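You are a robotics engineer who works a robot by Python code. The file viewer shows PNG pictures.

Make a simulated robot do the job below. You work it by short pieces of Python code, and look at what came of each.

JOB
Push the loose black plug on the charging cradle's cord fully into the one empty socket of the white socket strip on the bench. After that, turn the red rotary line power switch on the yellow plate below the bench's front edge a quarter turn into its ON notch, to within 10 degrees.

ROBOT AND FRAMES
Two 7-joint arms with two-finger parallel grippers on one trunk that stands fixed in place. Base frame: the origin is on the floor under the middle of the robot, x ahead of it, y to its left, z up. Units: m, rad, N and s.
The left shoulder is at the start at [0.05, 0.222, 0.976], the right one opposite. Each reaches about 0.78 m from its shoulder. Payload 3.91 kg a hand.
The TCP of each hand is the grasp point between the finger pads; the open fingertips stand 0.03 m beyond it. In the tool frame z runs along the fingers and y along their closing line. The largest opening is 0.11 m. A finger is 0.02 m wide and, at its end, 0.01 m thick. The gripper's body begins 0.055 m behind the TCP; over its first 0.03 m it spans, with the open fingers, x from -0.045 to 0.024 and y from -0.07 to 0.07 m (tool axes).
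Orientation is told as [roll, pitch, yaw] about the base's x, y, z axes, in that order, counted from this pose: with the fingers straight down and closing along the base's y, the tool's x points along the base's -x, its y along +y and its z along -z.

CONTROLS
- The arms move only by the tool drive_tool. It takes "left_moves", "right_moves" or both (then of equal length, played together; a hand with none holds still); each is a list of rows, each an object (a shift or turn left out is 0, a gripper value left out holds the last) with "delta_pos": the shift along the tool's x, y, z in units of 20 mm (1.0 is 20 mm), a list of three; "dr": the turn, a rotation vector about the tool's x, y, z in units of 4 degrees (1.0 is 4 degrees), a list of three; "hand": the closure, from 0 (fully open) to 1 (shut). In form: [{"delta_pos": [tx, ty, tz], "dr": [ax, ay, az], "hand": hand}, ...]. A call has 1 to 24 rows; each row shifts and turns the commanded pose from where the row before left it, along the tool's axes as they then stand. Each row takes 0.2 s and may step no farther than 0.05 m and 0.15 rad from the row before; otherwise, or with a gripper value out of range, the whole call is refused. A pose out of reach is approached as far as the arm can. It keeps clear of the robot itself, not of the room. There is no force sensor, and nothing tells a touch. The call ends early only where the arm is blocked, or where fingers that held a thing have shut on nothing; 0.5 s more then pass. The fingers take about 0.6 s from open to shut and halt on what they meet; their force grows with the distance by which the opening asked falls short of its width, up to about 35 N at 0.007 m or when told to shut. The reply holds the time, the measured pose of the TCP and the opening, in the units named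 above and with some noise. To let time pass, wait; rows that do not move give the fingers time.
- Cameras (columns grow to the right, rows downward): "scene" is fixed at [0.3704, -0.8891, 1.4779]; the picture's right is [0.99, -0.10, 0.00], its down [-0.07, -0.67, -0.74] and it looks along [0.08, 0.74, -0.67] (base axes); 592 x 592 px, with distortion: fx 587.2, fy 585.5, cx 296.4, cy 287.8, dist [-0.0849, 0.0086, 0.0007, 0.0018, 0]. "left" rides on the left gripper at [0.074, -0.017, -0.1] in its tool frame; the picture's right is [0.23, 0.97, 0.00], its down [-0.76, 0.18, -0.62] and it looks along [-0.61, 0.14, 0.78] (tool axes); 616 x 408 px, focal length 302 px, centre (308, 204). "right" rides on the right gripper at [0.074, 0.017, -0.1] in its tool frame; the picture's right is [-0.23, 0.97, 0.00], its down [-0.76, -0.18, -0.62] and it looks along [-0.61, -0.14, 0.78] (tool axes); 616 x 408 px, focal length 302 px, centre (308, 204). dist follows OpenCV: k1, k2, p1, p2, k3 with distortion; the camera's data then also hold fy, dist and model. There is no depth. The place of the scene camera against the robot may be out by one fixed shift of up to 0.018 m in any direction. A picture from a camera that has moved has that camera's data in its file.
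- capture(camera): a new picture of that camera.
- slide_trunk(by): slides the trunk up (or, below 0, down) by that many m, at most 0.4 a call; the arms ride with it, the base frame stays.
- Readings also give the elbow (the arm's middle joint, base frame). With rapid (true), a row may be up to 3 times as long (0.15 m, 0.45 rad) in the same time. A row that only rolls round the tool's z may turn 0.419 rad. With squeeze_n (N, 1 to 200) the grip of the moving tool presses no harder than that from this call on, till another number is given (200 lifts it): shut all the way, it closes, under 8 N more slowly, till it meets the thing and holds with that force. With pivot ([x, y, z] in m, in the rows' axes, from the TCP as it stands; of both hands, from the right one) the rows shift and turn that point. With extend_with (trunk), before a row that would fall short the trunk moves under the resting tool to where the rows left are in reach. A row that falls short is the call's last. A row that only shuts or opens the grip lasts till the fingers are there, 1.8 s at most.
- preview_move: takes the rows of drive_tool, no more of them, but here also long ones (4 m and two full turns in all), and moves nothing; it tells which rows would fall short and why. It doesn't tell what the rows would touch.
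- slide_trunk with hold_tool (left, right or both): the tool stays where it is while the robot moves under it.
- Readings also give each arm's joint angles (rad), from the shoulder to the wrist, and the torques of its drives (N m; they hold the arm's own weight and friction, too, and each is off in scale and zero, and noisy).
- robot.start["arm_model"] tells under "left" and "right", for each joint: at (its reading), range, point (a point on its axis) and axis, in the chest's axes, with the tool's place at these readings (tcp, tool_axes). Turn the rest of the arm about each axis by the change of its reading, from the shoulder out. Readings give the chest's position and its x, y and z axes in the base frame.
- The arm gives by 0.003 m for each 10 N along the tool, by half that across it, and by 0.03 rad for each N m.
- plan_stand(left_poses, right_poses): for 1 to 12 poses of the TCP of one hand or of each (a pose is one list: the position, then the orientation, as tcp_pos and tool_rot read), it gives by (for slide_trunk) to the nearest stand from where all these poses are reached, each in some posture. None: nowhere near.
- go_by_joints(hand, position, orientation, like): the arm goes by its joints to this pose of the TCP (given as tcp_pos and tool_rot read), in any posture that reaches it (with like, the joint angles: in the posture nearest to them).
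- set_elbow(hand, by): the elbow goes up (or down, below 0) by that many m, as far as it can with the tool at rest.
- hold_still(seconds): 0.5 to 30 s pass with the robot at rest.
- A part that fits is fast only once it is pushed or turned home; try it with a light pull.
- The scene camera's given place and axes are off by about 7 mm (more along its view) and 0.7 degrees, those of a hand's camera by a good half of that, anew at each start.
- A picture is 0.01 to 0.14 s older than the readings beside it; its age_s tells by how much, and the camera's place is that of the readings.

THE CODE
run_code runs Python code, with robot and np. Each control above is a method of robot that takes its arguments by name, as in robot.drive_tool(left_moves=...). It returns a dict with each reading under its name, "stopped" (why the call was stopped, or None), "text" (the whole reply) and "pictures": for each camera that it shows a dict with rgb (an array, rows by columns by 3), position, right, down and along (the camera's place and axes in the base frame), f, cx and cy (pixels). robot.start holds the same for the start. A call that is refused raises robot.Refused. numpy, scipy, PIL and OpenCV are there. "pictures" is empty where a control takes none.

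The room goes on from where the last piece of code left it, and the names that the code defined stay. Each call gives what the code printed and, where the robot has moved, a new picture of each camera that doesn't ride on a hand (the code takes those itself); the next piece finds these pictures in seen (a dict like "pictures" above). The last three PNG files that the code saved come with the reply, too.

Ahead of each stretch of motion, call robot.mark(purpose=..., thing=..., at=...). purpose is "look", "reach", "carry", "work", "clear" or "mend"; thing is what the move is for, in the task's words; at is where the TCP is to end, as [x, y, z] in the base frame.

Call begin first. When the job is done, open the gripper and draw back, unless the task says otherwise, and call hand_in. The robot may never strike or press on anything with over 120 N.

Request:
begin()

```text
The code runs in /workdir/runs/start0.
time_s: 0.0
left_tcp_pos: [0.3982, -0.07, 1.0261]
left_tool_rot: [-0.001, 0.0, -0.001]
left_gripper_width: 0.1101
left_joint angles: [1.974, -0.068, -1.264, 1.155, -1.29, 1.972, -1.799]
left_joint torques: [12.1, 2.22, 5.69, -1.77, 0.11, 0.01, 0.02]
left_elbow: [0.321, 0.184, 1.1004]
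right_tcp_pos: [0.2535, -0.3903, 1.047]
right_tool_rot: [0.002, 0.001, -0.001]
right_gripper_width: 0.1101
right_joint angles: [0.459, 2.26, 0.012, 1.909, 2.358, -1.81, 0.274]
right_joint torques: [2.19, 5.59, 5.09, -3.45, 0.02, -0.01, -0.05]
right_elbow: [-0.0138, -0.4516, 1.1547]
trunk travel left (down, up): [-0.218, 0.264]
chest position: [0.0001, -0.0005, 0.976]
chest axes: [[1.0, -0.0002, 0.0], [0.0002, 1.0, 0.0], [0.0, 0.0, 1.0]]
at 0 s; pictures: scene
```

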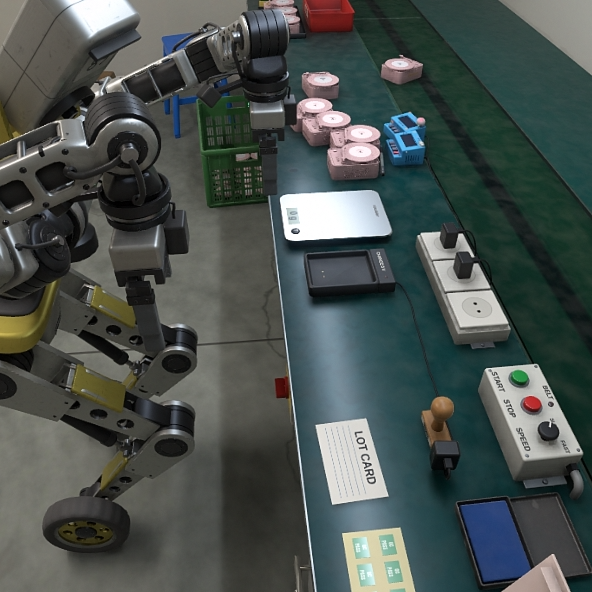

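```python
from PIL import Image
import cv2
print(robot.start.keys())
print(robot.start['text'])
print(robot.start['arm_model'])
S=robot.start['pictures']['scene']
print({k:v for k,v in S.items() if k!='rgb'})
def save(a,name,box=None,s=1):
    im=Image.fromarray(a)
    if box: im=im.crop(box)
    im=im.resize((int(im.width*s),int(im.height*s)),Image.LANCZOS)
    im.save(name)
save(S['rgb'],'a.png',(380,200,592,520),4)
L=robot.capture(camera='left')['pictures']['left']
R=robot.capture(camera='right')['pictures']['right']
save(L['rgb'],'l.png',s=2);save(R['rgb'],'r.png',s=2)
print({k:v for k,v in L.items() if k!='rgb'})
print({k:v for k,v in R.items() if k!='rgb'})
```

```text
dict_keys(['stopped', 'text', 'time_s', 'left_tcp_pos', 'left_tool_rot', 'left_gripper_width', 'left_joint angles', 'left_joint torques', 'left_elbow', 'right_tcp_pos', 'right_tool_rot', 'right_gripper_width', 'right_joint angles', 'right_joint torques', 'right_elbow', 'trunk travel left (down, up)', 'chest position', 'chest axes', 'pictures', 'arm_model'])
time_s: 0.0
left_tcp_pos: [0.3982, -0.07, 1.0261]
left_tool_rot: [-0.001, 0.0, -0.001]
left_gripper_width: 0.1101
left_joint angles: [1.974, -0.068, -1.264, 1.155, -1.29, 1.972, -1.799]
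left_joint torques: [12.1, 2.22, 5.69, -1.77, 0.11, 0.01, 0.02]
left_elbow: [0.321, 0.184, 1.1004]
right_tcp_pos: [0.2535, -0.3903, 1.047]
right_tool_rot: [0.002, 0.001, -0.001]
right_gripper_width: 0.1101
right_joint angles: [0.459, 2.26, 0.012, 1.909, 2.358, -1.81, 0.274]
right_joint torques: [2.19, 5.59, 5.09, -3.45, 0.02, -0.01, -0.05]
right_elbow: [-0.0138, -0.4516, 1.1547]
trunk travel left (down, up): [-0.218, 0.264]
chest position: [0.0001, -0.0005, 0.976]
chest axes: [[1.0, -0.0002, 0.0], [0.0002, 1.0, 0.0], [0.0, 0.0, 1.0]]
{'left': {'at': [1.97432, -0.06737, -1.26292, 1.15488, -1.2891, 1.97152, -1.79874], 'range': [[-1.15192, 2.96706], [-0.40143, 2.56563], [-2.56563, 2.56563], [0.03491, 2.51327], [-2.86234, 2.86234], [-2.00713, 2.00713], [-3.00197, 3.00197]], 'point': [[0.05, 0.1578, 0.0], [0.05, 0.2222, 0.0], [0.1319, 0.2162, 0.035], [0.3195, 0.1832, 0.1217], [0.3569, 0.107, 0.1627], [0.3976, -0.0687, 0.2391], [0.3976, -0.0687, 0.1841]], 'axis': [[0.0, -1.0, 0.0], [-0.3926, 0.0, 0.9197], [-0.9176, 0.0673, -0.3917], [0.3554, -0.3023, -0.8845], [-0.2079, 0.897, -0.3901], [0.9742, 0.2258, 0.0], [0.0, 0.0001, 1.0]], 'slides': [False, False, False, False, False, False, False], 'tcp': [0.3976, -0.0687, 0.0491], 'tool_axes': [[-1.0, 0.0002, 0.0], [0.0002, 1.0, -0.0001], [0.0, -0.0001, -1.0]]}, 'right': {'at': [0.45972, 2.2609, 0.01222, 1.90869, 2.35707, -1.81008, 0.27419], 'range': [[-1.15192, 2.96706], [-0.40143, 2.56563], [-2.56563, 2.56563], [0.03491, 2.51327], [-2.86234, 2.86234], [-2.00713, 2.00713], [-3.00197, 3.00197]], 'point': [[0.05, -0.1578, 0.0], [0.05, -0.2222, 0.0], [0.0248, -0.2911, 0.0509], [-0.0162, -0.4516, 0.1788], [0.0706, -0.4419, 0.2145], [0.2537, -0.3904, 0.2609], [0.2537, -0.3904, 0.2059]], 'axis': [[0.0, -1.0, 0.0], [-0.8962, 0.0, -0.4437],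 [-0.2824, -0.7712, 0.5705], [-0.3531, 0.6365, 0.6857], [0.9351, 0.263, 0.2374], [0.2705, -0.9627, 0.0008], [0.0005, -0.0007, -1.0]], 'slides': [False, False, False, False, False, False, False], 'tcp': [0.2538, -0.3905, 0.0709], 'tool_axes': [[-1.0, 0.0003, -0.0005], [0.0003, 1.0, -0.0007], [0.0005, -0.0007, -1.0]]}}
{'position': array([ 0.3704, -0.8891,  1.4779]), 'right': array([ 0.9945, -0.1048,  0.    ]), 'down': array([-0.0704, -0.6684, -0.7405]), 'along': array([ 0.0776,  0.7364, -0.6721]), 'f': 587.2, 'cx': 296.4, 'cy': 287.8, 'fy': 585.5, 'dist': array([-0.0849,  0.0086,  0.0007,  0.0018,  0.    ]), 'model': 'radial', 'age_s': 0.093}
{'position': array([ 0.3238, -0.0844,  1.1258]), 'right': array([-2.266e-01,  9.739e-01,  2.000e-04]), 'down': array([0.7628, 0.1773, 0.6219]), 'along': array([ 0.6057,  0.1412, -0.7832]), 'f': 301.5, 'cx': 308.0, 'cy': 204.0, 'age_s': 0.121}
{'position': array([ 0.1797, -0.3736,  1.1467]), 'right': array([ 2.286e-01,  9.735e-01, -4.000e-04]), 'down': array([ 0.7612, -0.1785,  0.6235]), 'along': array([ 0.6069, -0.1428, -0.7818]), 'f': 301.5, 'cx': 308.0, 'cy': 204.0, 'age_s': 0.091}
at 0 s; pictures: a.png, l.png, r.png
```

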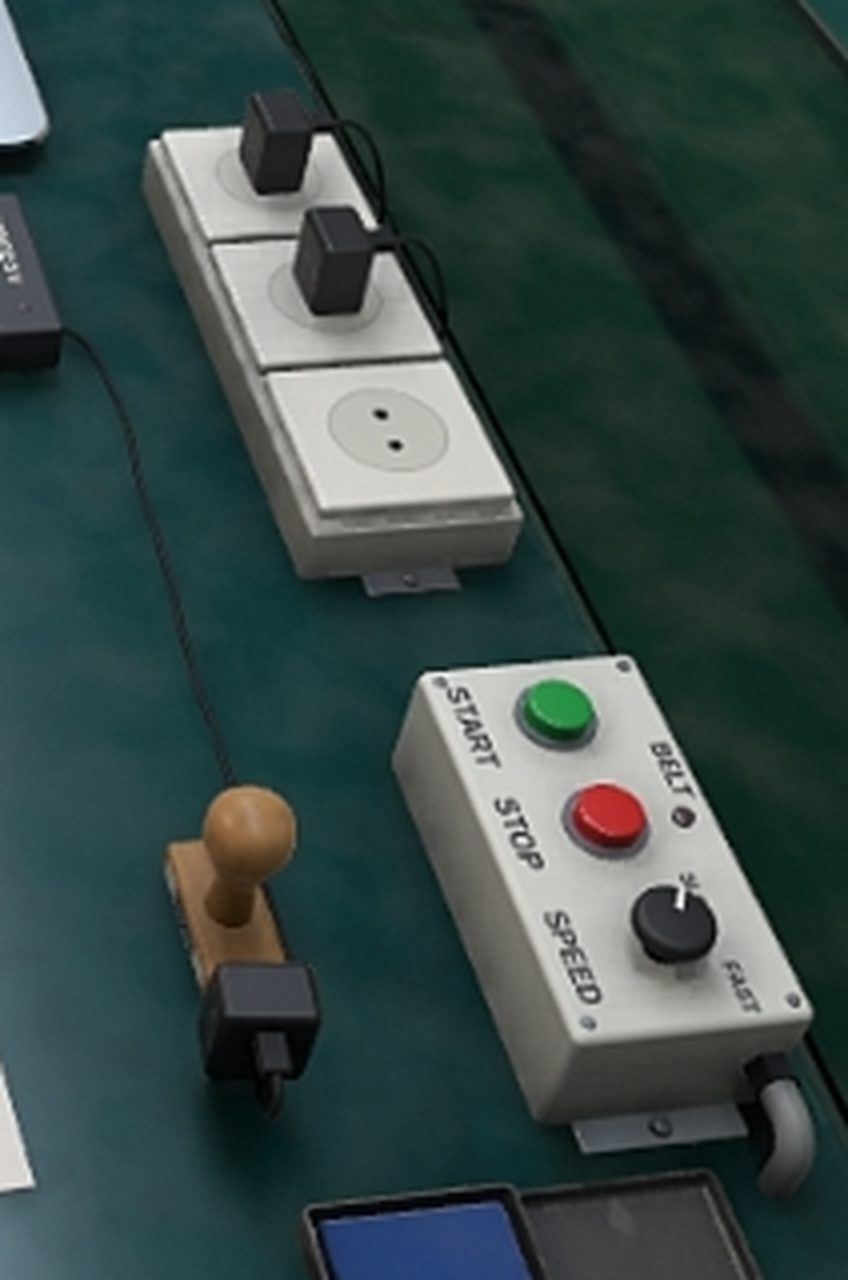

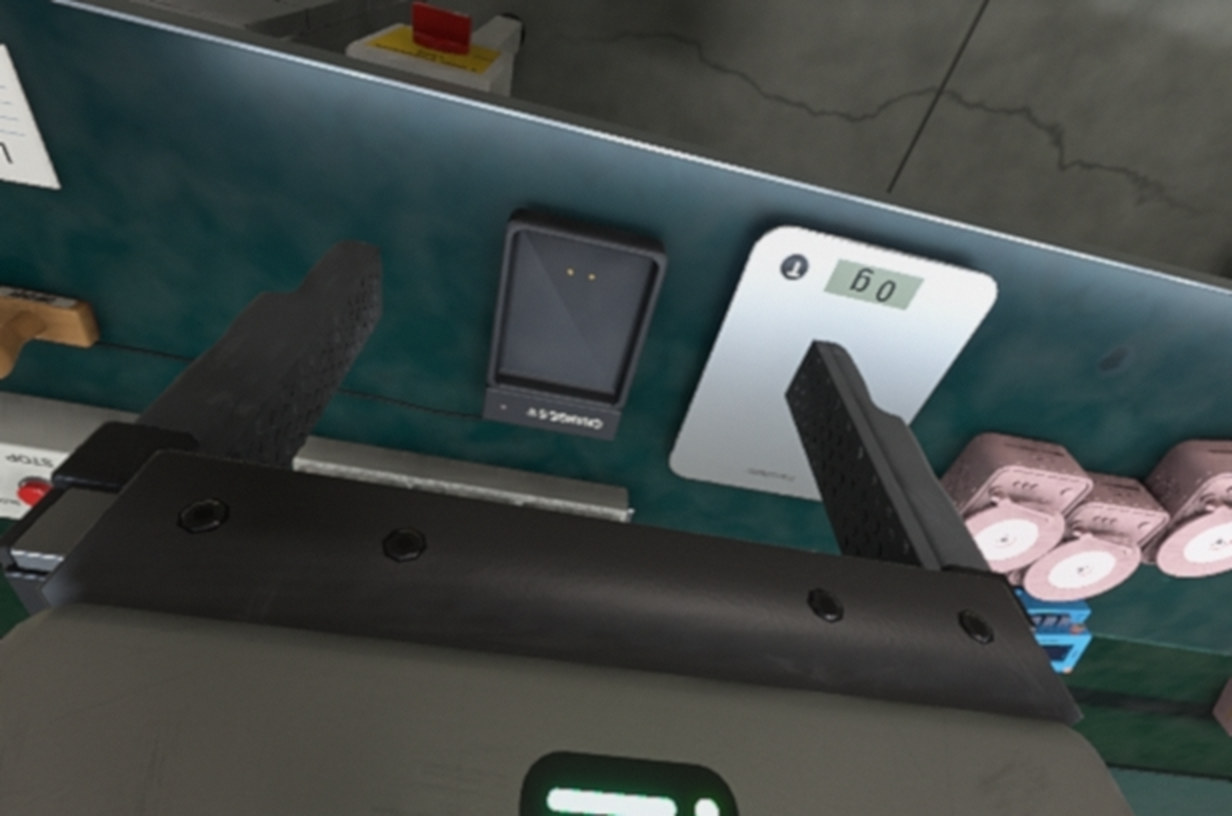

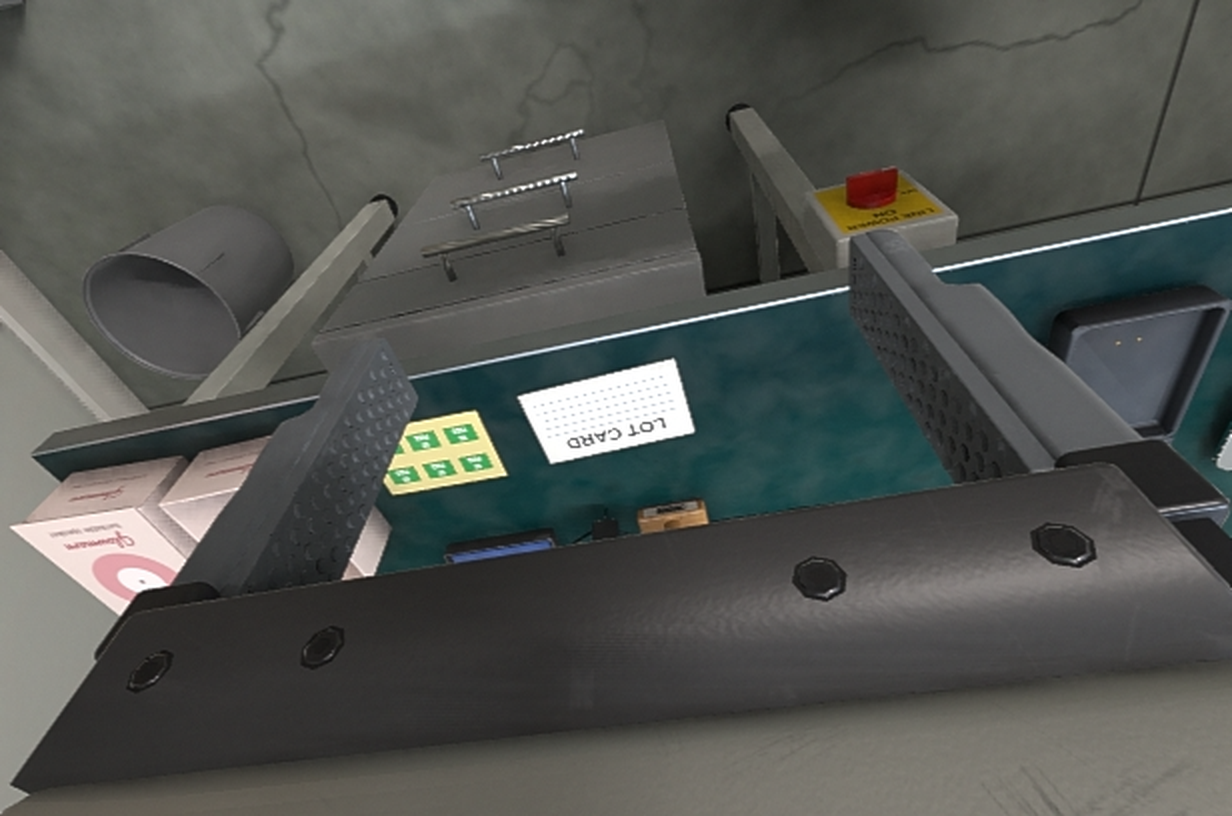

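```python
from scipy.spatial.transform import Rotation as Rot
def ray(C,u,v):
    if 'dist' in C:
        K=np.array([[C['f'],0,C['cx']],[0,C['fy'],C['cy']],[0,0,1]])
        x,y=cv2.undistortPoints(np.array([[[u,v]]],float),K,np.array(C['dist']))[0,0]
    else:
        x,y=(u-C['cx'])/C['f'],(v-C['cy'])/C['f']
    d=x*C['right']+y*C['down']+C['along']
    return np.array(C['position']),d/np.linalg.norm(d)
def proj(C,p):
    p=np.atleast_2d(p)-C['position']
    q=np.stack([p@C['right'],p@C['down'],p@C['along']],1)
    if 'dist' in C:
        K=np.array([[C['f'],0,C['cx']],[0,C['fy'],C['cy']],[0,0,1]])
        return cv2.projectPoints(q,np.zeros(3),np.zeros(3),K,np.array(C['dist']))[0][:,0]
    return np.stack([C['cx']+C['f']*q[:,0]/q[:,2],C['cy']+C['f']*q[:,1]/q[:,2]],1)
def onz(C,u,v,z):
    o,d=ray(C,u,v); return o+d*(z-o[2])/d[2]
def tri(*obs):
    A=np.zeros((3,3));b=np.zeros(3);rs=[]
    for C,u,v in obs:
        o,d=ray(C,u,v);M=np.eye(3)-np.outer(d,d);A+=M;b+=M@o;rs.append((o,M))
    p=np.linalg.solve(A,b)
    return p,[round(float(np.linalg.norm(M@(p-o))),4) for o,M in rs]
np.set_printoptions(precision=4,suppress=True)
def stack(cam,n=8):
    ps=[robot.capture(camera=cam)['pictures'][cam] for i in range(n)]
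    P=dict(ps[0]);P['rgb']=np.mean([p['rgb'].astype(float) for p in ps],0).round().astype(np.uint8)
    for k in('position','right','down','along'): P[k]=np.mean([p[k] for p in ps],0)
    return P
def crop(C,name,box,s,g=1.0):
    a=(255*(C['rgb']/255.)**g).astype(np.uint8)
    im=Image.fromarray(a).crop(box); im=im.resize((im.width*s,im.height*s),Image.BICUBIC); im.save(name)
S=stack('scene');L=stack('left');R=stack('right')
S0,L0,R0=S,L,R
print('card',tri((S,365.5,418.5),(R,347,216.5),(L,30,94)))
print('card',tri((S,316,424.5),(R,337,179.5),(L,2.5,22)))
print('card',tri((S,388,495.5),(R,275.5,231.5)))
print('card',tri((S,332.5,504),(R,258.5,198)))
print('pins',tri((S,336,269),(R,569.5,169.5),(L,295.5,138.5)))
crop(S,'a.png',(405,385,485,485),10,0.6)
crop(R,'b.png',(270,235,370,285),10,0.6)
crop(R,'c.png',(395,70,495,135),10,0.8)
```

```text
card (array([ 0.5256, -0.3888,  0.7511]), [0.0021, 0.0037, 0.0028])
card (array([ 0.4489, -0.3922,  0.7501]), [0.0029, 0.0022, 0.0037])
card (array([ 0.5327, -0.5174,  0.753 ]), [0.0009, 0.0009])
card (array([ 0.4561, -0.522 ,  0.7518]), [0.0008, 0.0008])
pins (array([ 0.5186, -0.0497,  0.7506]), [0.0163, 0.0121, 0.0134])
at 0 s; pictures: a.png, b.png, c.png
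```

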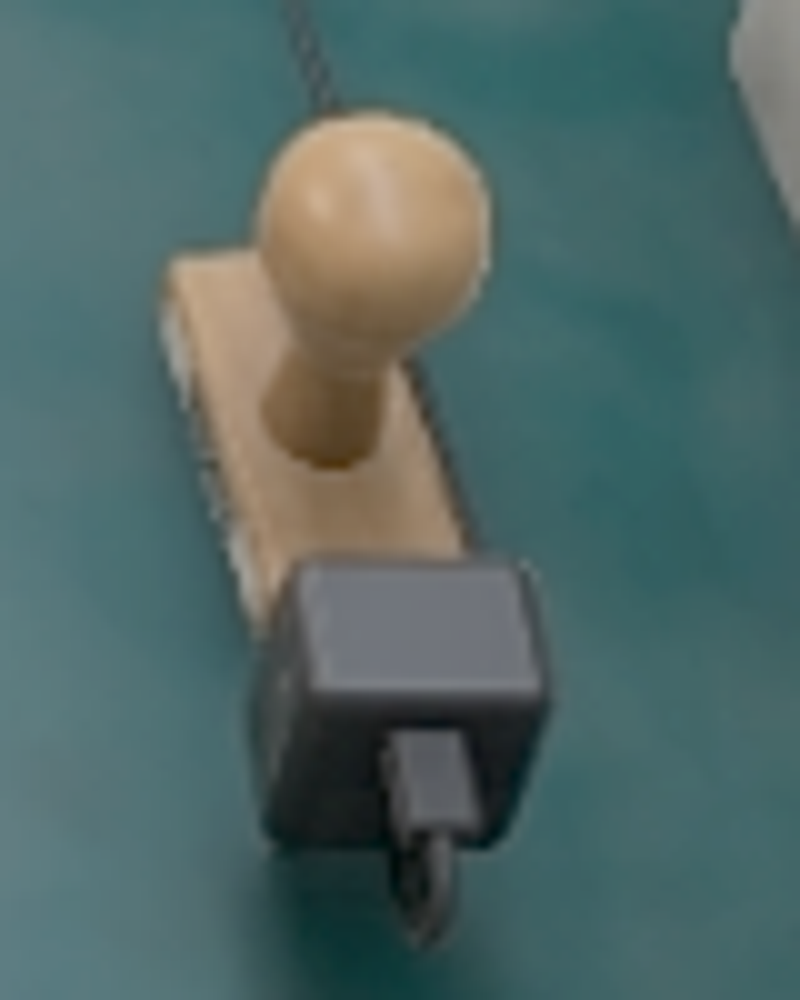

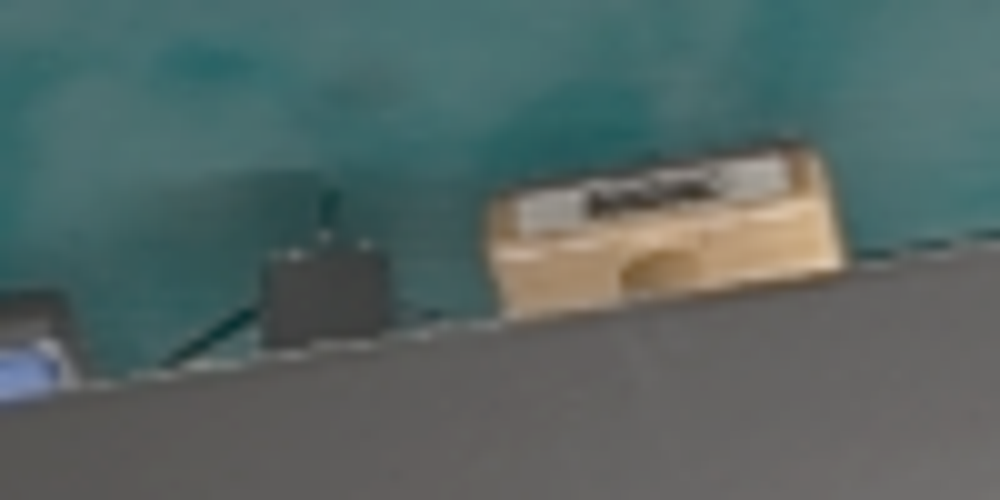

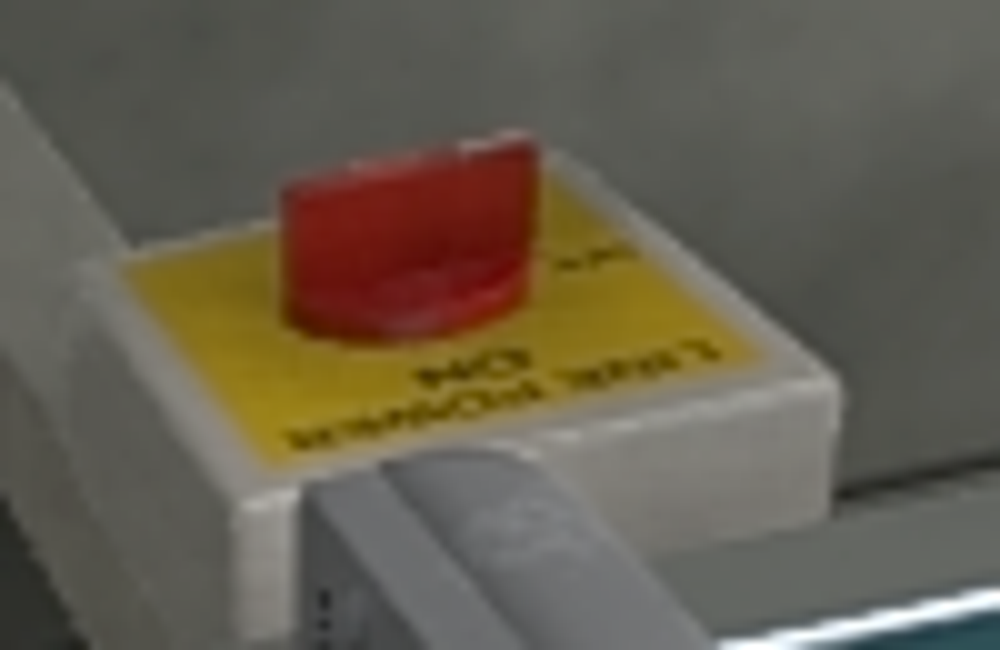

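```python
for z in (0.80,0.805,0.81,0.815):
    print(z,[onz(S,u,v,z)[:2] for u,v in [(435,441.5),(457.5,441.2),(459.3,454),(436.5,454.3)]])
for z in (0.765,0.77,0.775):
    print('bot',z,[onz(S,u,v,z)[:2] for u,v in [(432,469.5),(455.5,469.5)]], [onz(R,u,v,z)[:2] for u,v in [(296.5,260.5),(309,259.5)]])
print('pin R',onz(R,303,254,0.75))
print('stamp knob',[onz(S,442.5,407.5,z) for z in (0.81,0.82,0.83)])
print('stamp base',[onz(R,u,v,0.75)[:2] for u,v in [(319,254),(351,249)]])
for z in (0.785,0.79,0.795,0.8):
    print('holes',z,onz(S,475.2,303.6,z),onz(S,479,311.2,z))
print('switch',tri((R,423.3,89),(L,206.5,1.5)),tri((R,448.8,83.5),(L,235.5,8)))
crop(S,'a.png',(410,215,520,355),8,0.8)
crop(S,'b.png',(255,355,315,435),10,0.6)
crop(L,'c.png',(165,0,275,60),10,0.8)
```

```text
0.8 [array([ 0.6013, -0.4719]), array([ 0.6316, -0.475 ]), array([ 0.6281, -0.4945]), array([ 0.5979, -0.4914])]
0.805 [array([ 0.5996, -0.475 ]), array([ 0.6297, -0.478 ]), array([ 0.6262, -0.4974]), array([ 0.5962, -0.4943])]
0.81 [array([ 0.5979, -0.478 ]), array([ 0.6278, -0.4811]), array([ 0.6243, -0.5003]), array([ 0.5945, -0.4972])]
0.815 [array([ 0.5961, -0.4811]), array([ 0.6258, -0.4841]), array([ 0.6224, -0.5032]), array([ 0.5928, -0.5002])]
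bot 0.765 [array([ 0.597 , -0.4933]), array([ 0.629 , -0.4971])] [array([ 0.605 , -0.4961]), array([ 0.6076, -0.4723])]
bot 0.77 [array([ 0.5955, -0.4961]), array([ 0.6272, -0.4998])] [array([ 0.5994, -0.4945]), array([ 0.602, -0.471])]
bot 0.775 [array([ 0.5939, -0.4988]), array([ 0.6253, -0.5026])] [array([ 0.5938, -0.4929]), array([ 0.5964, -0.4697])]
pin R [ 0.6062 -0.4839  0.75  ]
stamp knob [array([ 0.6233, -0.4254,  0.81  ]), array([ 0.6195, -0.4323,  0.82  ]), array([ 0.6157, -0.4393,  0.83  ])]
stamp base [array([ 0.6133, -0.4536]), array([ 0.6134, -0.3912])]
holes 0.785 [ 0.7512 -0.2022  0.785 ] [ 0.7516 -0.221   0.785 ]
holes 0.79 [ 0.7485 -0.2072  0.79  ] [ 0.7488 -0.2258  0.79  ]
holes 0.795 [ 0.7457 -0.2121  0.795 ] [ 0.7461 -0.2306  0.795 ]
holes 0.8 [ 0.743  -0.2171  0.8   ] [ 0.7433 -0.2355  0.8   ]
switch (array([ 0.3958, -0.2162,  0.6052]), [0.0017, 0.0017]) (array([ 0.3941, -0.1744,  0.6095]), [0.0012, 0.0012])
at 0 s; pictures: a.png, b.png, c.png
```

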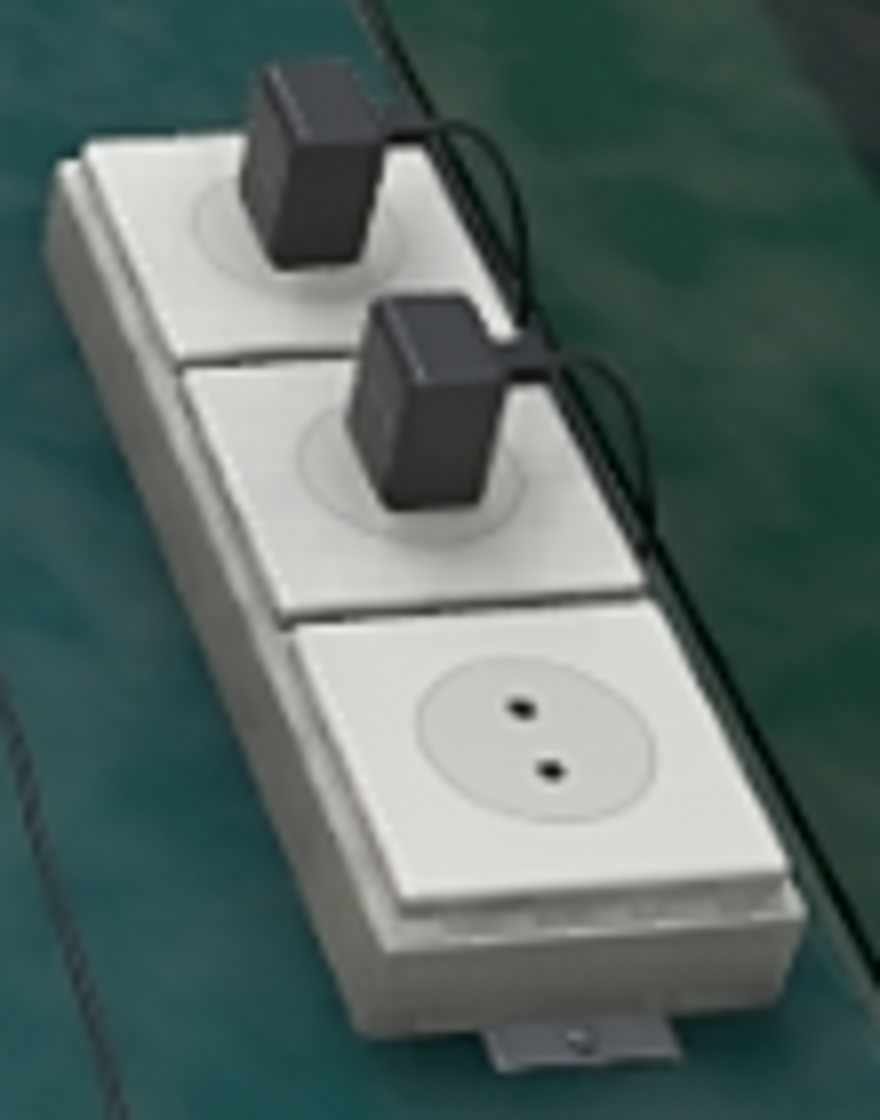

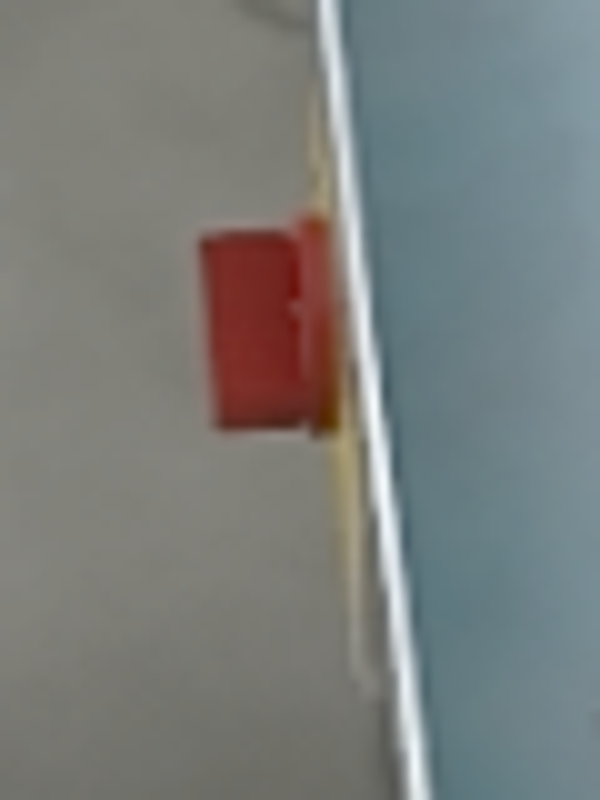

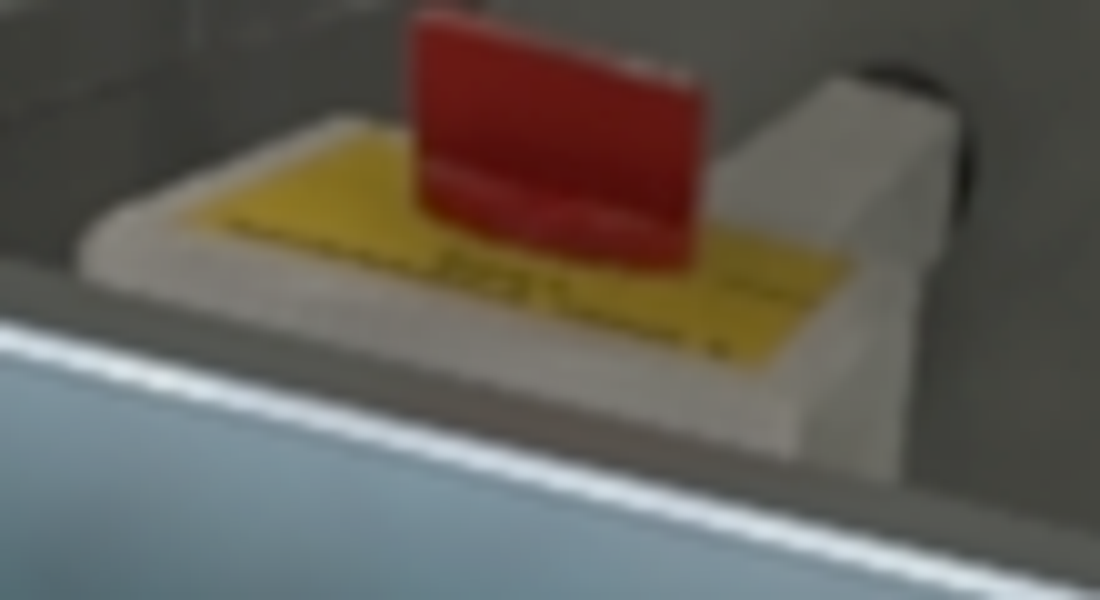

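```python
R0m=np.diag([-1.,1,-1])
def rpy2R(r): return Rot.from_euler('xyz',r).as_matrix()@R0m
def R2rpy(R): return Rot.from_matrix(R@R0m.T).as_euler('xyz')
d2r=np.pi/180
def pose_at(g,a,yaw,s):
    Rm=rpy2R([0,-a*d2r,yaw*d2r]); return np.array(g)-Rm[:,2]*s,Rm
for a in (34,38,42,46):
    p,Rm=pose_at([0.749,-0.216,0.816],a,0,0.017)
    r=robot.plan_stand(right_poses=[list(p)+list(R2rpy(Rm))])
    w=p-Rm[:,2]*0.19
    print('ins',a,np.linalg.norm(w-[0.05,-0.2222,0.976]).round(4),r['text'][:150])
    for yaw in (-96,-92,-88,-84):
        p,Rm=pose_at([0.612,-0.487,0.797],a,yaw,0.017)
        r=robot.plan_stand(right_poses=[list(p)+list(R2rpy(Rm))])
        w=p-Rm[:,2]*0.19
        print('   grasp',yaw,np.linalg.norm(w-[0.05,-0.2222,0.976]).round(4),r['text'][:150])
```

```text
ins 34 0.5834 by: None
   grasp -96 0.5933 by: None
   grasp -92 0.5854 by: None
   grasp -88 0.5776 by: None
   grasp -84 0.57 by: None
ins 38 0.5716 by: None
   grasp -96 0.5919 by: None
   grasp -92 0.5831 by: None
   grasp -88 0.5745 by: None
   grasp -84 0.566 by: None
ins 42 0.5606 by: None
   grasp -96 0.5908 by: None
   grasp -92 0.5813 by: None
   grasp -88 0.5719 by: None
   grasp -84 0.5626 by: None
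ins 46 0.5504 by: 0.0
   grasp -96 0.5903 by: None
   grasp -92 0.58 by: None
   grasp -88 0.5698 by: None
   grasp -84 0.5599 by: None
at 0 s; pictures: scene
```

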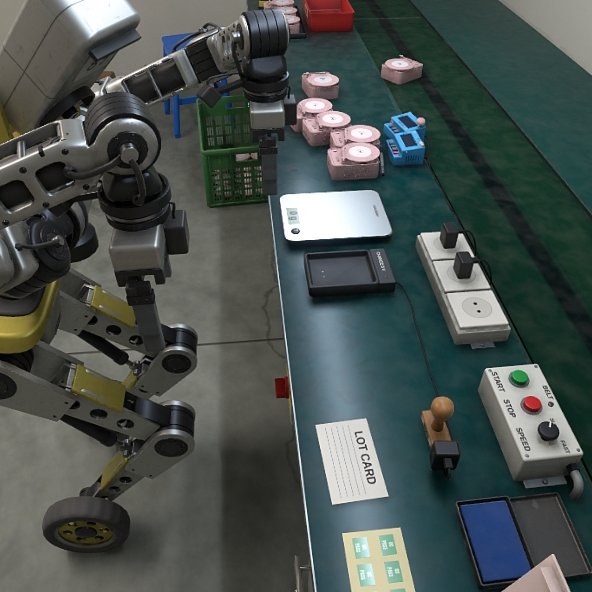

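```python
state=robot.start
def cur(hand='right',st=None):
    st=st or state
    return np.array(st[hand+'_tcp_pos']),rpy2R(st[hand+'_tool_rot'])
def rows_from(poses,p0,Rm0,hands=None):
    rows=[];p,Rm=p0,Rm0
    for i,(q,Q) in enumerate(poses):
        row={'delta_pos':[float(x) for x in Rm.T@(q-p)/0.02],'dr':[float(x) for x in Rot.from_matrix(Rm.T@Q).as_rotvec()/(4*d2r)]}
        if hands is not None and hands[i] is not None: row['hand']=float(hands[i])
        rows.append(row);p,Rm=q,Q
    return rows
def lin(p0,R0_,p1,R1,n,ease=False):
    rv=Rot.from_matrix(R0_.T@R1).as_rotvec();out=[]
    for i in range(1,n+1):
        t=i/n
        if ease: t=t*t*(3-2*t)
        out.append((p0+(p1-p0)*t,R0_@Rot.from_rotvec(rv*t).as_matrix()))
    return out
p0,Rc=cur()
for a in (34,38,42,46):
    p,Rm=pose_at([0.749,-0.216,0.816],a,0,0.017)
    r=robot.preview_move(right_moves=rows_from(lin(p0,Rc,p,Rm,20),p0,Rc))
    print('ins',a,r['text'])
for yaw in (-96,-88,-84,-80,-70):
    p,Rm=pose_at([0.612,-0.487,0.797],42,yaw,0.017)
    r=robot.preview_move(right_moves=rows_from(lin(p0,Rc,p,Rm,20),p0,Rc))
    print('grasp',yaw,r['text'])
print(r.keys())
```

```text
ins 34 right hand would fall short: row 16, 17, 18, 19, 20 (row 16: joint 1, 2 at its end (1 is at the shoulder); short by 0.004 m and 0.0 rad; another posture of the arm reaches the last pose; with extend_with the robot looks for a place from which the rows are in reach)
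ins 38 right hand would fall short: row 17, 18, 19, 20 (row 17: joint 1, 2 at its end (1 is at the shoulder); short by 0.021 m and 0.017 rad; another posture of the arm reaches the last pose; with extend_with the robot looks for a place from which the rows are in reach)
ins 42 right hand would fall short: row 17, 18, 19, 20 (row 17: joint 1, 2 at its end (1 is at the shoulder); short by 0.011 m and 0.017 rad; another posture of the arm reaches the last pose; with extend_with the robot looks for a place from which the rows are in reach)
ins 46 right hand would fall short: row 18, 19, 20 (row 18: joint 1, 2 at its end (1 is at the shoulder); short by 0.03 m and 0.035 rad; another posture of the arm reaches the last pose; with extend_with the robot looks for a place from which the rows are in reach)
grasp -96 right hand would fall short: row 18, 19, 20 (row 18: joint 1, 2 at its end (1 is at the shoulder); short by 0.01 m and 0.035 rad; no clear posture reaches the last pose from here; it does with the tool turned by [-0.017, -0.192, 0.175] rad about the base axes; with extend_with the robot looks for a place from which the rows are in reach)
grasp -88 right hand would fall short: row 19, 20 (row 19: joint 1, 2 at its end (1 is at the shoulder); short by 0.019 m and 0.07 rad; another posture of the arm reaches the last pose; with extend_with the robot looks for a place from which the rows are in reach)
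grasp -84 right hand would fall short: row 19, 20 (row 19: joint 1, 2 at its end (1 is at the shoulder); short by 0.012 m and 0.035 rad; another posture of the arm reaches the last pose; with extend_with the robot looks for a place from which the rows are in reach)
grasp -80 right hand would fall short: row 19, 20 (row 19: joint 1, 2 at its end (1 is at the shoulder); short by 0.004 m and 0.017 rad; another posture of the arm reaches the last pose; with extend_with the robot looks for a place from which the rows are in reach)
grasp -70 right hand would fall short: row 20 (row 20: joint 1, 2 at its end (1 is at the shoulder); short by 0.007 m and 0.017 rad; another posture of the arm reaches the last pose; with extend_with the robot looks for a place from which the rows are in reach)
dict_keys(['stopped', 'text', 'right hand would fall short', 'pictures'])
at 0 s; pictures: scene
```

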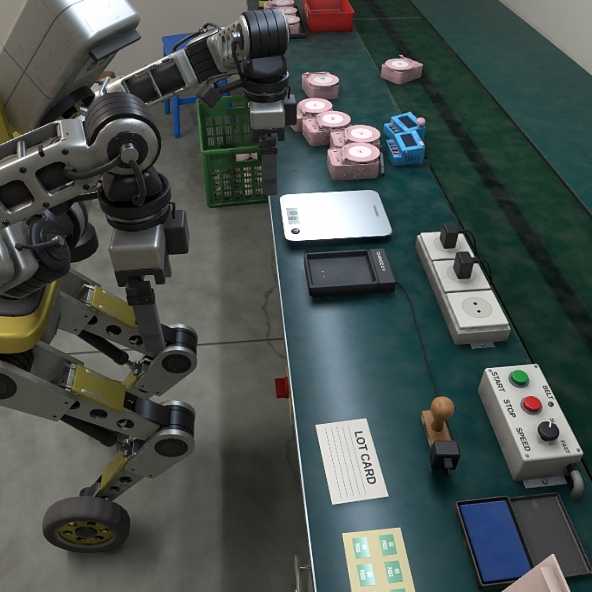

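```python
from scipy.optimize import least_squares
AM=robot.start['arm_model']
def fk(q,hand='right',chest=np.array([0,-0.0005,0.976]),full=False):
    m=AM[hand];Rm=np.eye(3);t=np.zeros(3);pts=[]
    for i in range(7):
        pt=np.array(m['point'][i]);ax=np.array(m['axis'][i]);ax=ax/np.linalg.norm(ax)
        pts.append(Rm@pt+t+chest)
        Ri=Rot.from_rotvec(ax*(q[i]-m['at'][i])).as_matrix()
        t=t+Rm@(pt-Ri@pt);Rm=Rm@Ri
    p=Rm@np.array(m['tcp'])+t+chest;T=Rm@np.array(m['tool_axes']).T
    return (p,T,np.array(pts)) if full else (p,T)
def ik(p,T,q0,hand='right',chest=np.array([0,-0.0005,0.976]),w=1e-3):
    rg=np.array(AM[hand]['range']);q0=np.clip(q0,rg[:,0]+1e-3,rg[:,1]-1e-3)
    def f(q):
        a,b=fk(q,hand,chest);return np.r_[a-p,0.2*Rot.from_matrix(b@T.T).as_rotvec(),w*(q-q0)]
    s=least_squares(f,q0,bounds=(rg[:,0],rg[:,1]),max_nfev=60)
    return s.x,np.linalg.norm(s.fun[:6])
rng=np.random.default_rng(0)
for name,(p,Rm) in dict(g=pose_at([0.612,-0.487,0.797],40,-88,0.017),i=pose_at([0.749,-0.216,0.816],40,0,0.017)).items():
    for q0 in ([1.6,0.3,1.5,0.5,1.5,-1.5,0],[1.6,0.3,-1.5,0.5,1.5,-1.5,0],[1.6,0.3,-1.5,0.5,-1.5,1.5,0],[1.6,0.3,0,0.5,0,-1.5,0],[1.6,0.3,0,0.5,0,1.5,0]):
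        q,e=ik(p,Rm,np.array(q0,float));print(name,q,round(e,4),fk(q,full=True)[2][3])
```

```text
g [ 1.8109  0.0228  2.5656  0.7186  2.8623 -0.9803  1.5422] 0.0213 [ 0.3428 -0.2403  1.0304]
g [ 1.5768  0.5106 -1.72    0.5738  0.9982 -1.5284  1.6366] 0.0 [ 0.3194 -0.3508  0.9747]
g [ 1.6501  0.4924 -1.9874  0.5749 -1.9146  1.4662 -1.4734] 0.0 [ 0.3207 -0.3472  0.9894]
g [ 1.2466  0.279  -0.1319  0.5744 -0.4624 -1.6343  1.2561] 0.0 [ 0.3282 -0.3021  0.9034]
g [ 1.481  -0.0455  1.3845  0.5734  1.1565  1.2457 -2.0254] 0.0 [ 0.3473 -0.2287  0.9529]
i [ 1.2377 -0.0283  0.0466  0.6736 -0.0515 -1.2122 -0.0075] 0.0 [ 0.3377 -0.2152  0.8976]
i [ 1.5479  0.3186 -1.5077  0.6733  1.2346 -0.9405  0.4426] 0.0 [ 0.3389 -0.2969  0.9707]
i [ 1.611   0.3169 -1.7034  0.6744 -1.7451  0.8802 -2.6778] 0.0 [ 0.3389 -0.2966  0.985 ]
i [ 1.2379  0.0076 -0.0579  0.6736  0.0387 -1.2124  0.0322] 0.0 [ 0.3378 -0.2237  0.8976]
i [ 1.239   0.0212 -0.0976  0.6734  0.0729 -1.2115  0.0472] 0.0 [ 0.3379 -0.227   0.8979]
at 0 s; pictures: none, as the robot has not moved
```

```python
q_now=np.array(state['right_joint angles'])
W1=(np.array([0.545,-0.45,0.95]),rpy2R([0,-28*d2r,-45*d2r]))
q1,e=ik(*W1,np.array([1.7,0.8,-1.7,1.2,1.2,-1.4,1.2]));print(q1,e)
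for t in np.linspace(0,1,9):
    p,T,pts=fk(q_now+(q1-q_now)*t,full=True);print(p,R2rpy(T),pts[3])
for yaw in (-94,-92,-90):
    p,Rm=pose_at([0.612,-0.487,0.797],42,yaw,0.017)
    r=robot.preview_move(right_moves=rows_from(lin(p0,Rc,p,Rm,20),p0,Rc))
    print('grasp',yaw,r['text'])
```

```text
[ 1.9227  1.0056 -1.6239  1.3437  1.2612 -1.6248  1.062 ] 1.9463750436274912e-06
[ 0.2538 -0.3908  1.0465] [0.001  0.0008 0.0006] [-0.016  -0.4523  1.1547]
[ 0.2658 -0.4424  1.0238] [ 0.1117 -0.0882 -0.214 ] [-0.0227 -0.4811  1.1061]
[ 0.2867 -0.4794  0.9891] [ 0.2143 -0.1097 -0.3934] [-0.0123 -0.5024  1.0587]
[ 0.319  -0.4986  0.9506] [ 0.2777 -0.0938 -0.5265] [ 0.0136 -0.5157  1.0185]
[ 0.3613 -0.5013  0.9174] [ 0.2903 -0.0767 -0.6169] [ 0.0515 -0.5206  0.9903]
[ 0.4093 -0.4916  0.8964] [ 0.2549 -0.0898 -0.6773] [ 0.0963 -0.5174  0.9776]
[ 0.4585 -0.476   0.8926] [ 0.1835 -0.1557 -0.7203] [ 0.1424 -0.5063  0.9817]
[ 0.5049 -0.4608  0.9095] [ 0.0929 -0.2874 -0.7544] [ 0.184  -0.488   1.0019]
[ 0.545 -0.45   0.95 ] [ 0.     -0.4887 -0.7854] [ 0.2159 -0.4633  1.0358]
grasp -94 right hand would fall short: row 18, 19, 20 (row 18: joint 1, 2 at its end (1 is at the shoulder); short by 0.007 m and 0.035 rad; another posture of the arm reaches the last pose; with extend_with the robot looks for a place from which the rows are in reach)
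grasp -92 right hand would fall short: row 18, 19, 20 (row 18: joint 1, 2 at its end (1 is at the shoulder); short by 0.004 m and 0.017 rad; another posture of the arm reaches the last pose; with extend_with the robot looks for a place from which the rows are in reach)
grasp -90 right hand would fall short: row 19, 20 (row 19: joint 1, 2 at its end (1 is at the shoulder); short by 0.022 m and 0.087 rad; another posture of the arm reaches the last pose; with extend_with the robot looks for a place from which the rows are in reach)
at 0 s; pictures: scene
```

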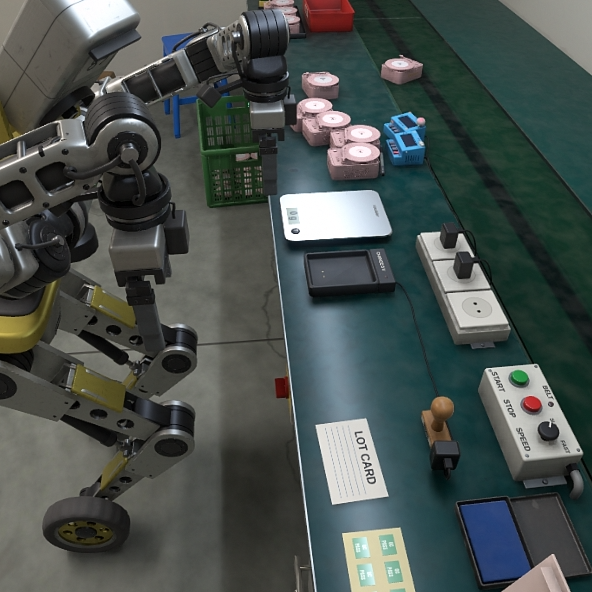

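```python
W1=(np.array([0.535,-0.46,0.925]),rpy2R([0,-26*d2r,-45*d2r]))
q1,e=ik(*W1,np.array([1.7,0.9,-1.6,1.3,1.3,-1.5,1.1]));print(q1,e)
robot.mark(purpose='reach',thing='loose black plug',at=[0.611,-0.476,0.81])
state=robot.go_by_joints(hand='right',position=[float(x) for x in W1[0]],orientation=[float(x) for x in R2rpy(W1[1])],like=[float(x) for x in q1])
print(state['text'])
R1=stack('right');save(R1['rgb'],'r.png',s=2)
print(proj(R1,[0.612,-0.487,0.79]))
```

```text
[ 1.842   1.0603 -1.5664  1.38    1.2518 -1.6173  1.0533] 1.2316999136046504e-06
time_s: 3.1
left_tcp_pos: [0.3982, -0.07, 1.0262]
left_tool_rot: [-0.001, 0.0, -0.001]
left_gripper_width: 0.1101
left_joint angles: [1.979, -0.068, -1.267, 1.15, -1.285, 1.97, -1.801]
left_joint torques: [12.36, 1.86, 5.8, -1.81, 0.11, 0.0, 0.01]
left_elbow: [0.3223, 0.1814, 1.0987]
right_tcp_pos: [0.5344, -0.4593, 0.9259]
right_tool_rot: [0.002, -0.455, -0.79]
right_gripper_width: 0.1101
right_joint angles: [1.798, 1.058, -1.497, 1.375, 1.225, -1.641, 1.045]
right_joint torques: [10.18, -1.24, 7.31, -0.73, -0.22, 0.42, -0.09]
right_elbow: [0.2107, -0.472, 1.0137]
trunk travel left (down, up): [-0.218, 0.264]
chest position: [0.0003, -0.0001, 0.9737]
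chest axes: [[1.0, 0.0001, 0.0], [-0.0001, 1.0, 0.0], [0.0, 0.0, 1.0]]
[[354.2793  78.1911]]
at 3 s; pictures: scene, r.png
```

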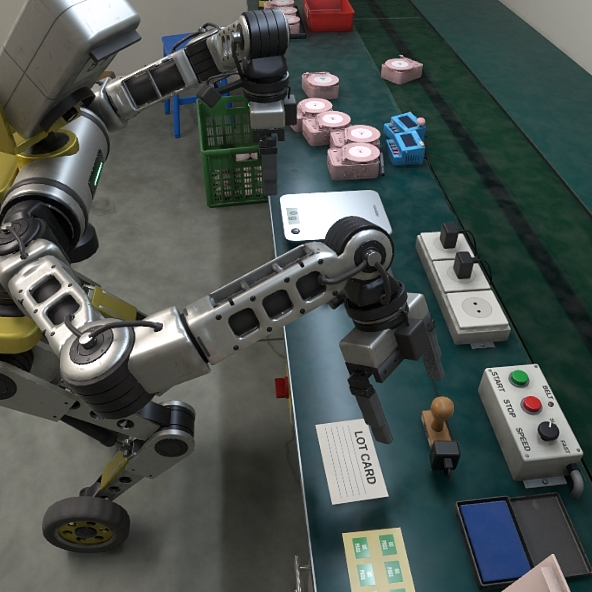

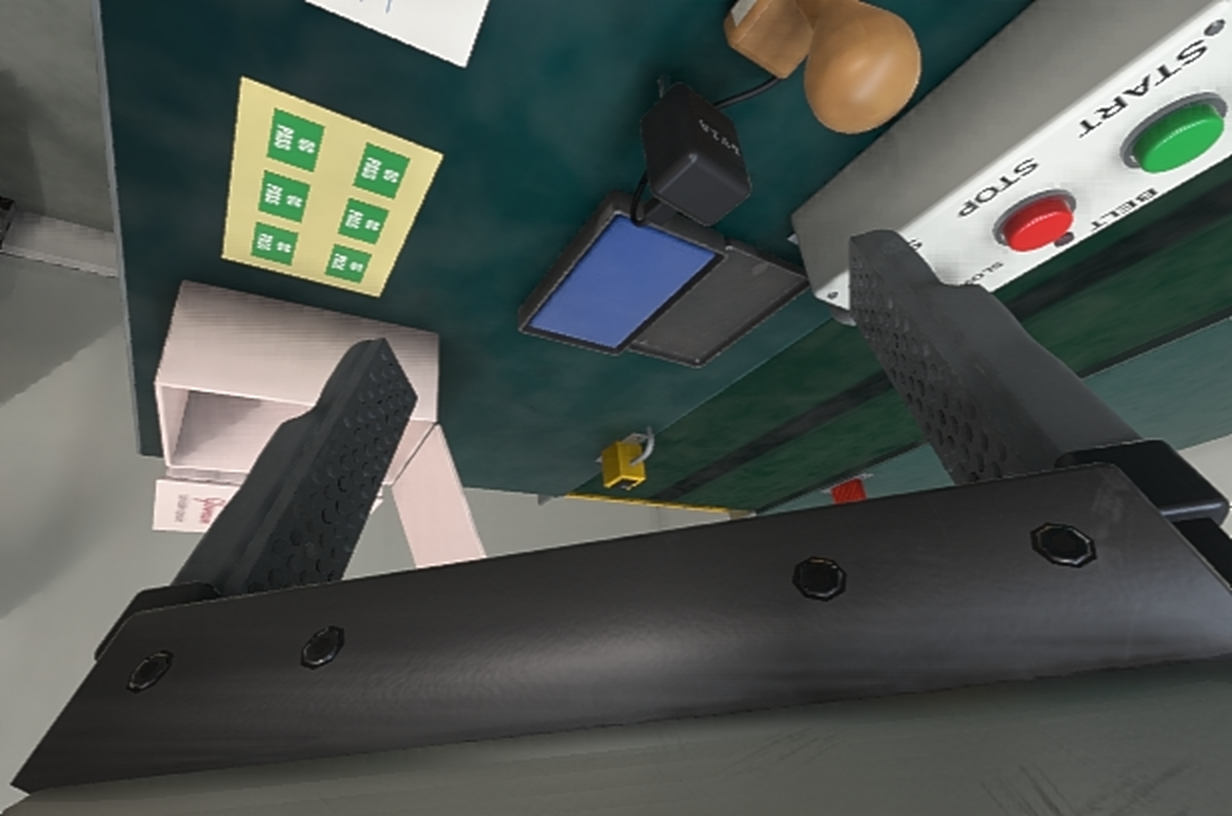

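```python
S1=stack('scene');st1=state
crop(R1,'a.png',(300,25,400,125),10,0.5)
crop(S1,'b.png',(320,270,480,480),6,0.7)
print('card corner',tri((S0,388,495.5),(R0,275.5,231.5),(R1,233,33.5)),onz(R1,233,33.5,0.75),onz(S0,388,495.5,0.75))
print('ball',tri((S0,442.5,407.7),(R1,431,32)))
print('sticker',tri((S0,400.5,528),(R0,254,238),(R1,221.5,77)),tri((S0,342.5,532),(R0,237.5,205),(R1,121,38.5)))
```

```text
card corner (array([ 0.5276, -0.5182,  0.7569]), [0.004, 0.0035, 0.0056]) [ 0.5235 -0.5234  0.75  ] [ 0.5326 -0.5165  0.75  ]
ball (array([ 0.6229, -0.4244,  0.8062]), [0.0018, 0.0018])
sticker (array([ 0.5344, -0.5628,  0.7553]), [0.0043, 0.0052, 0.0066]) (array([ 0.457 , -0.5615,  0.7575]), [0.0064, 0.0025, 0.0067])
at 3 s; pictures: a.png, b.png
```

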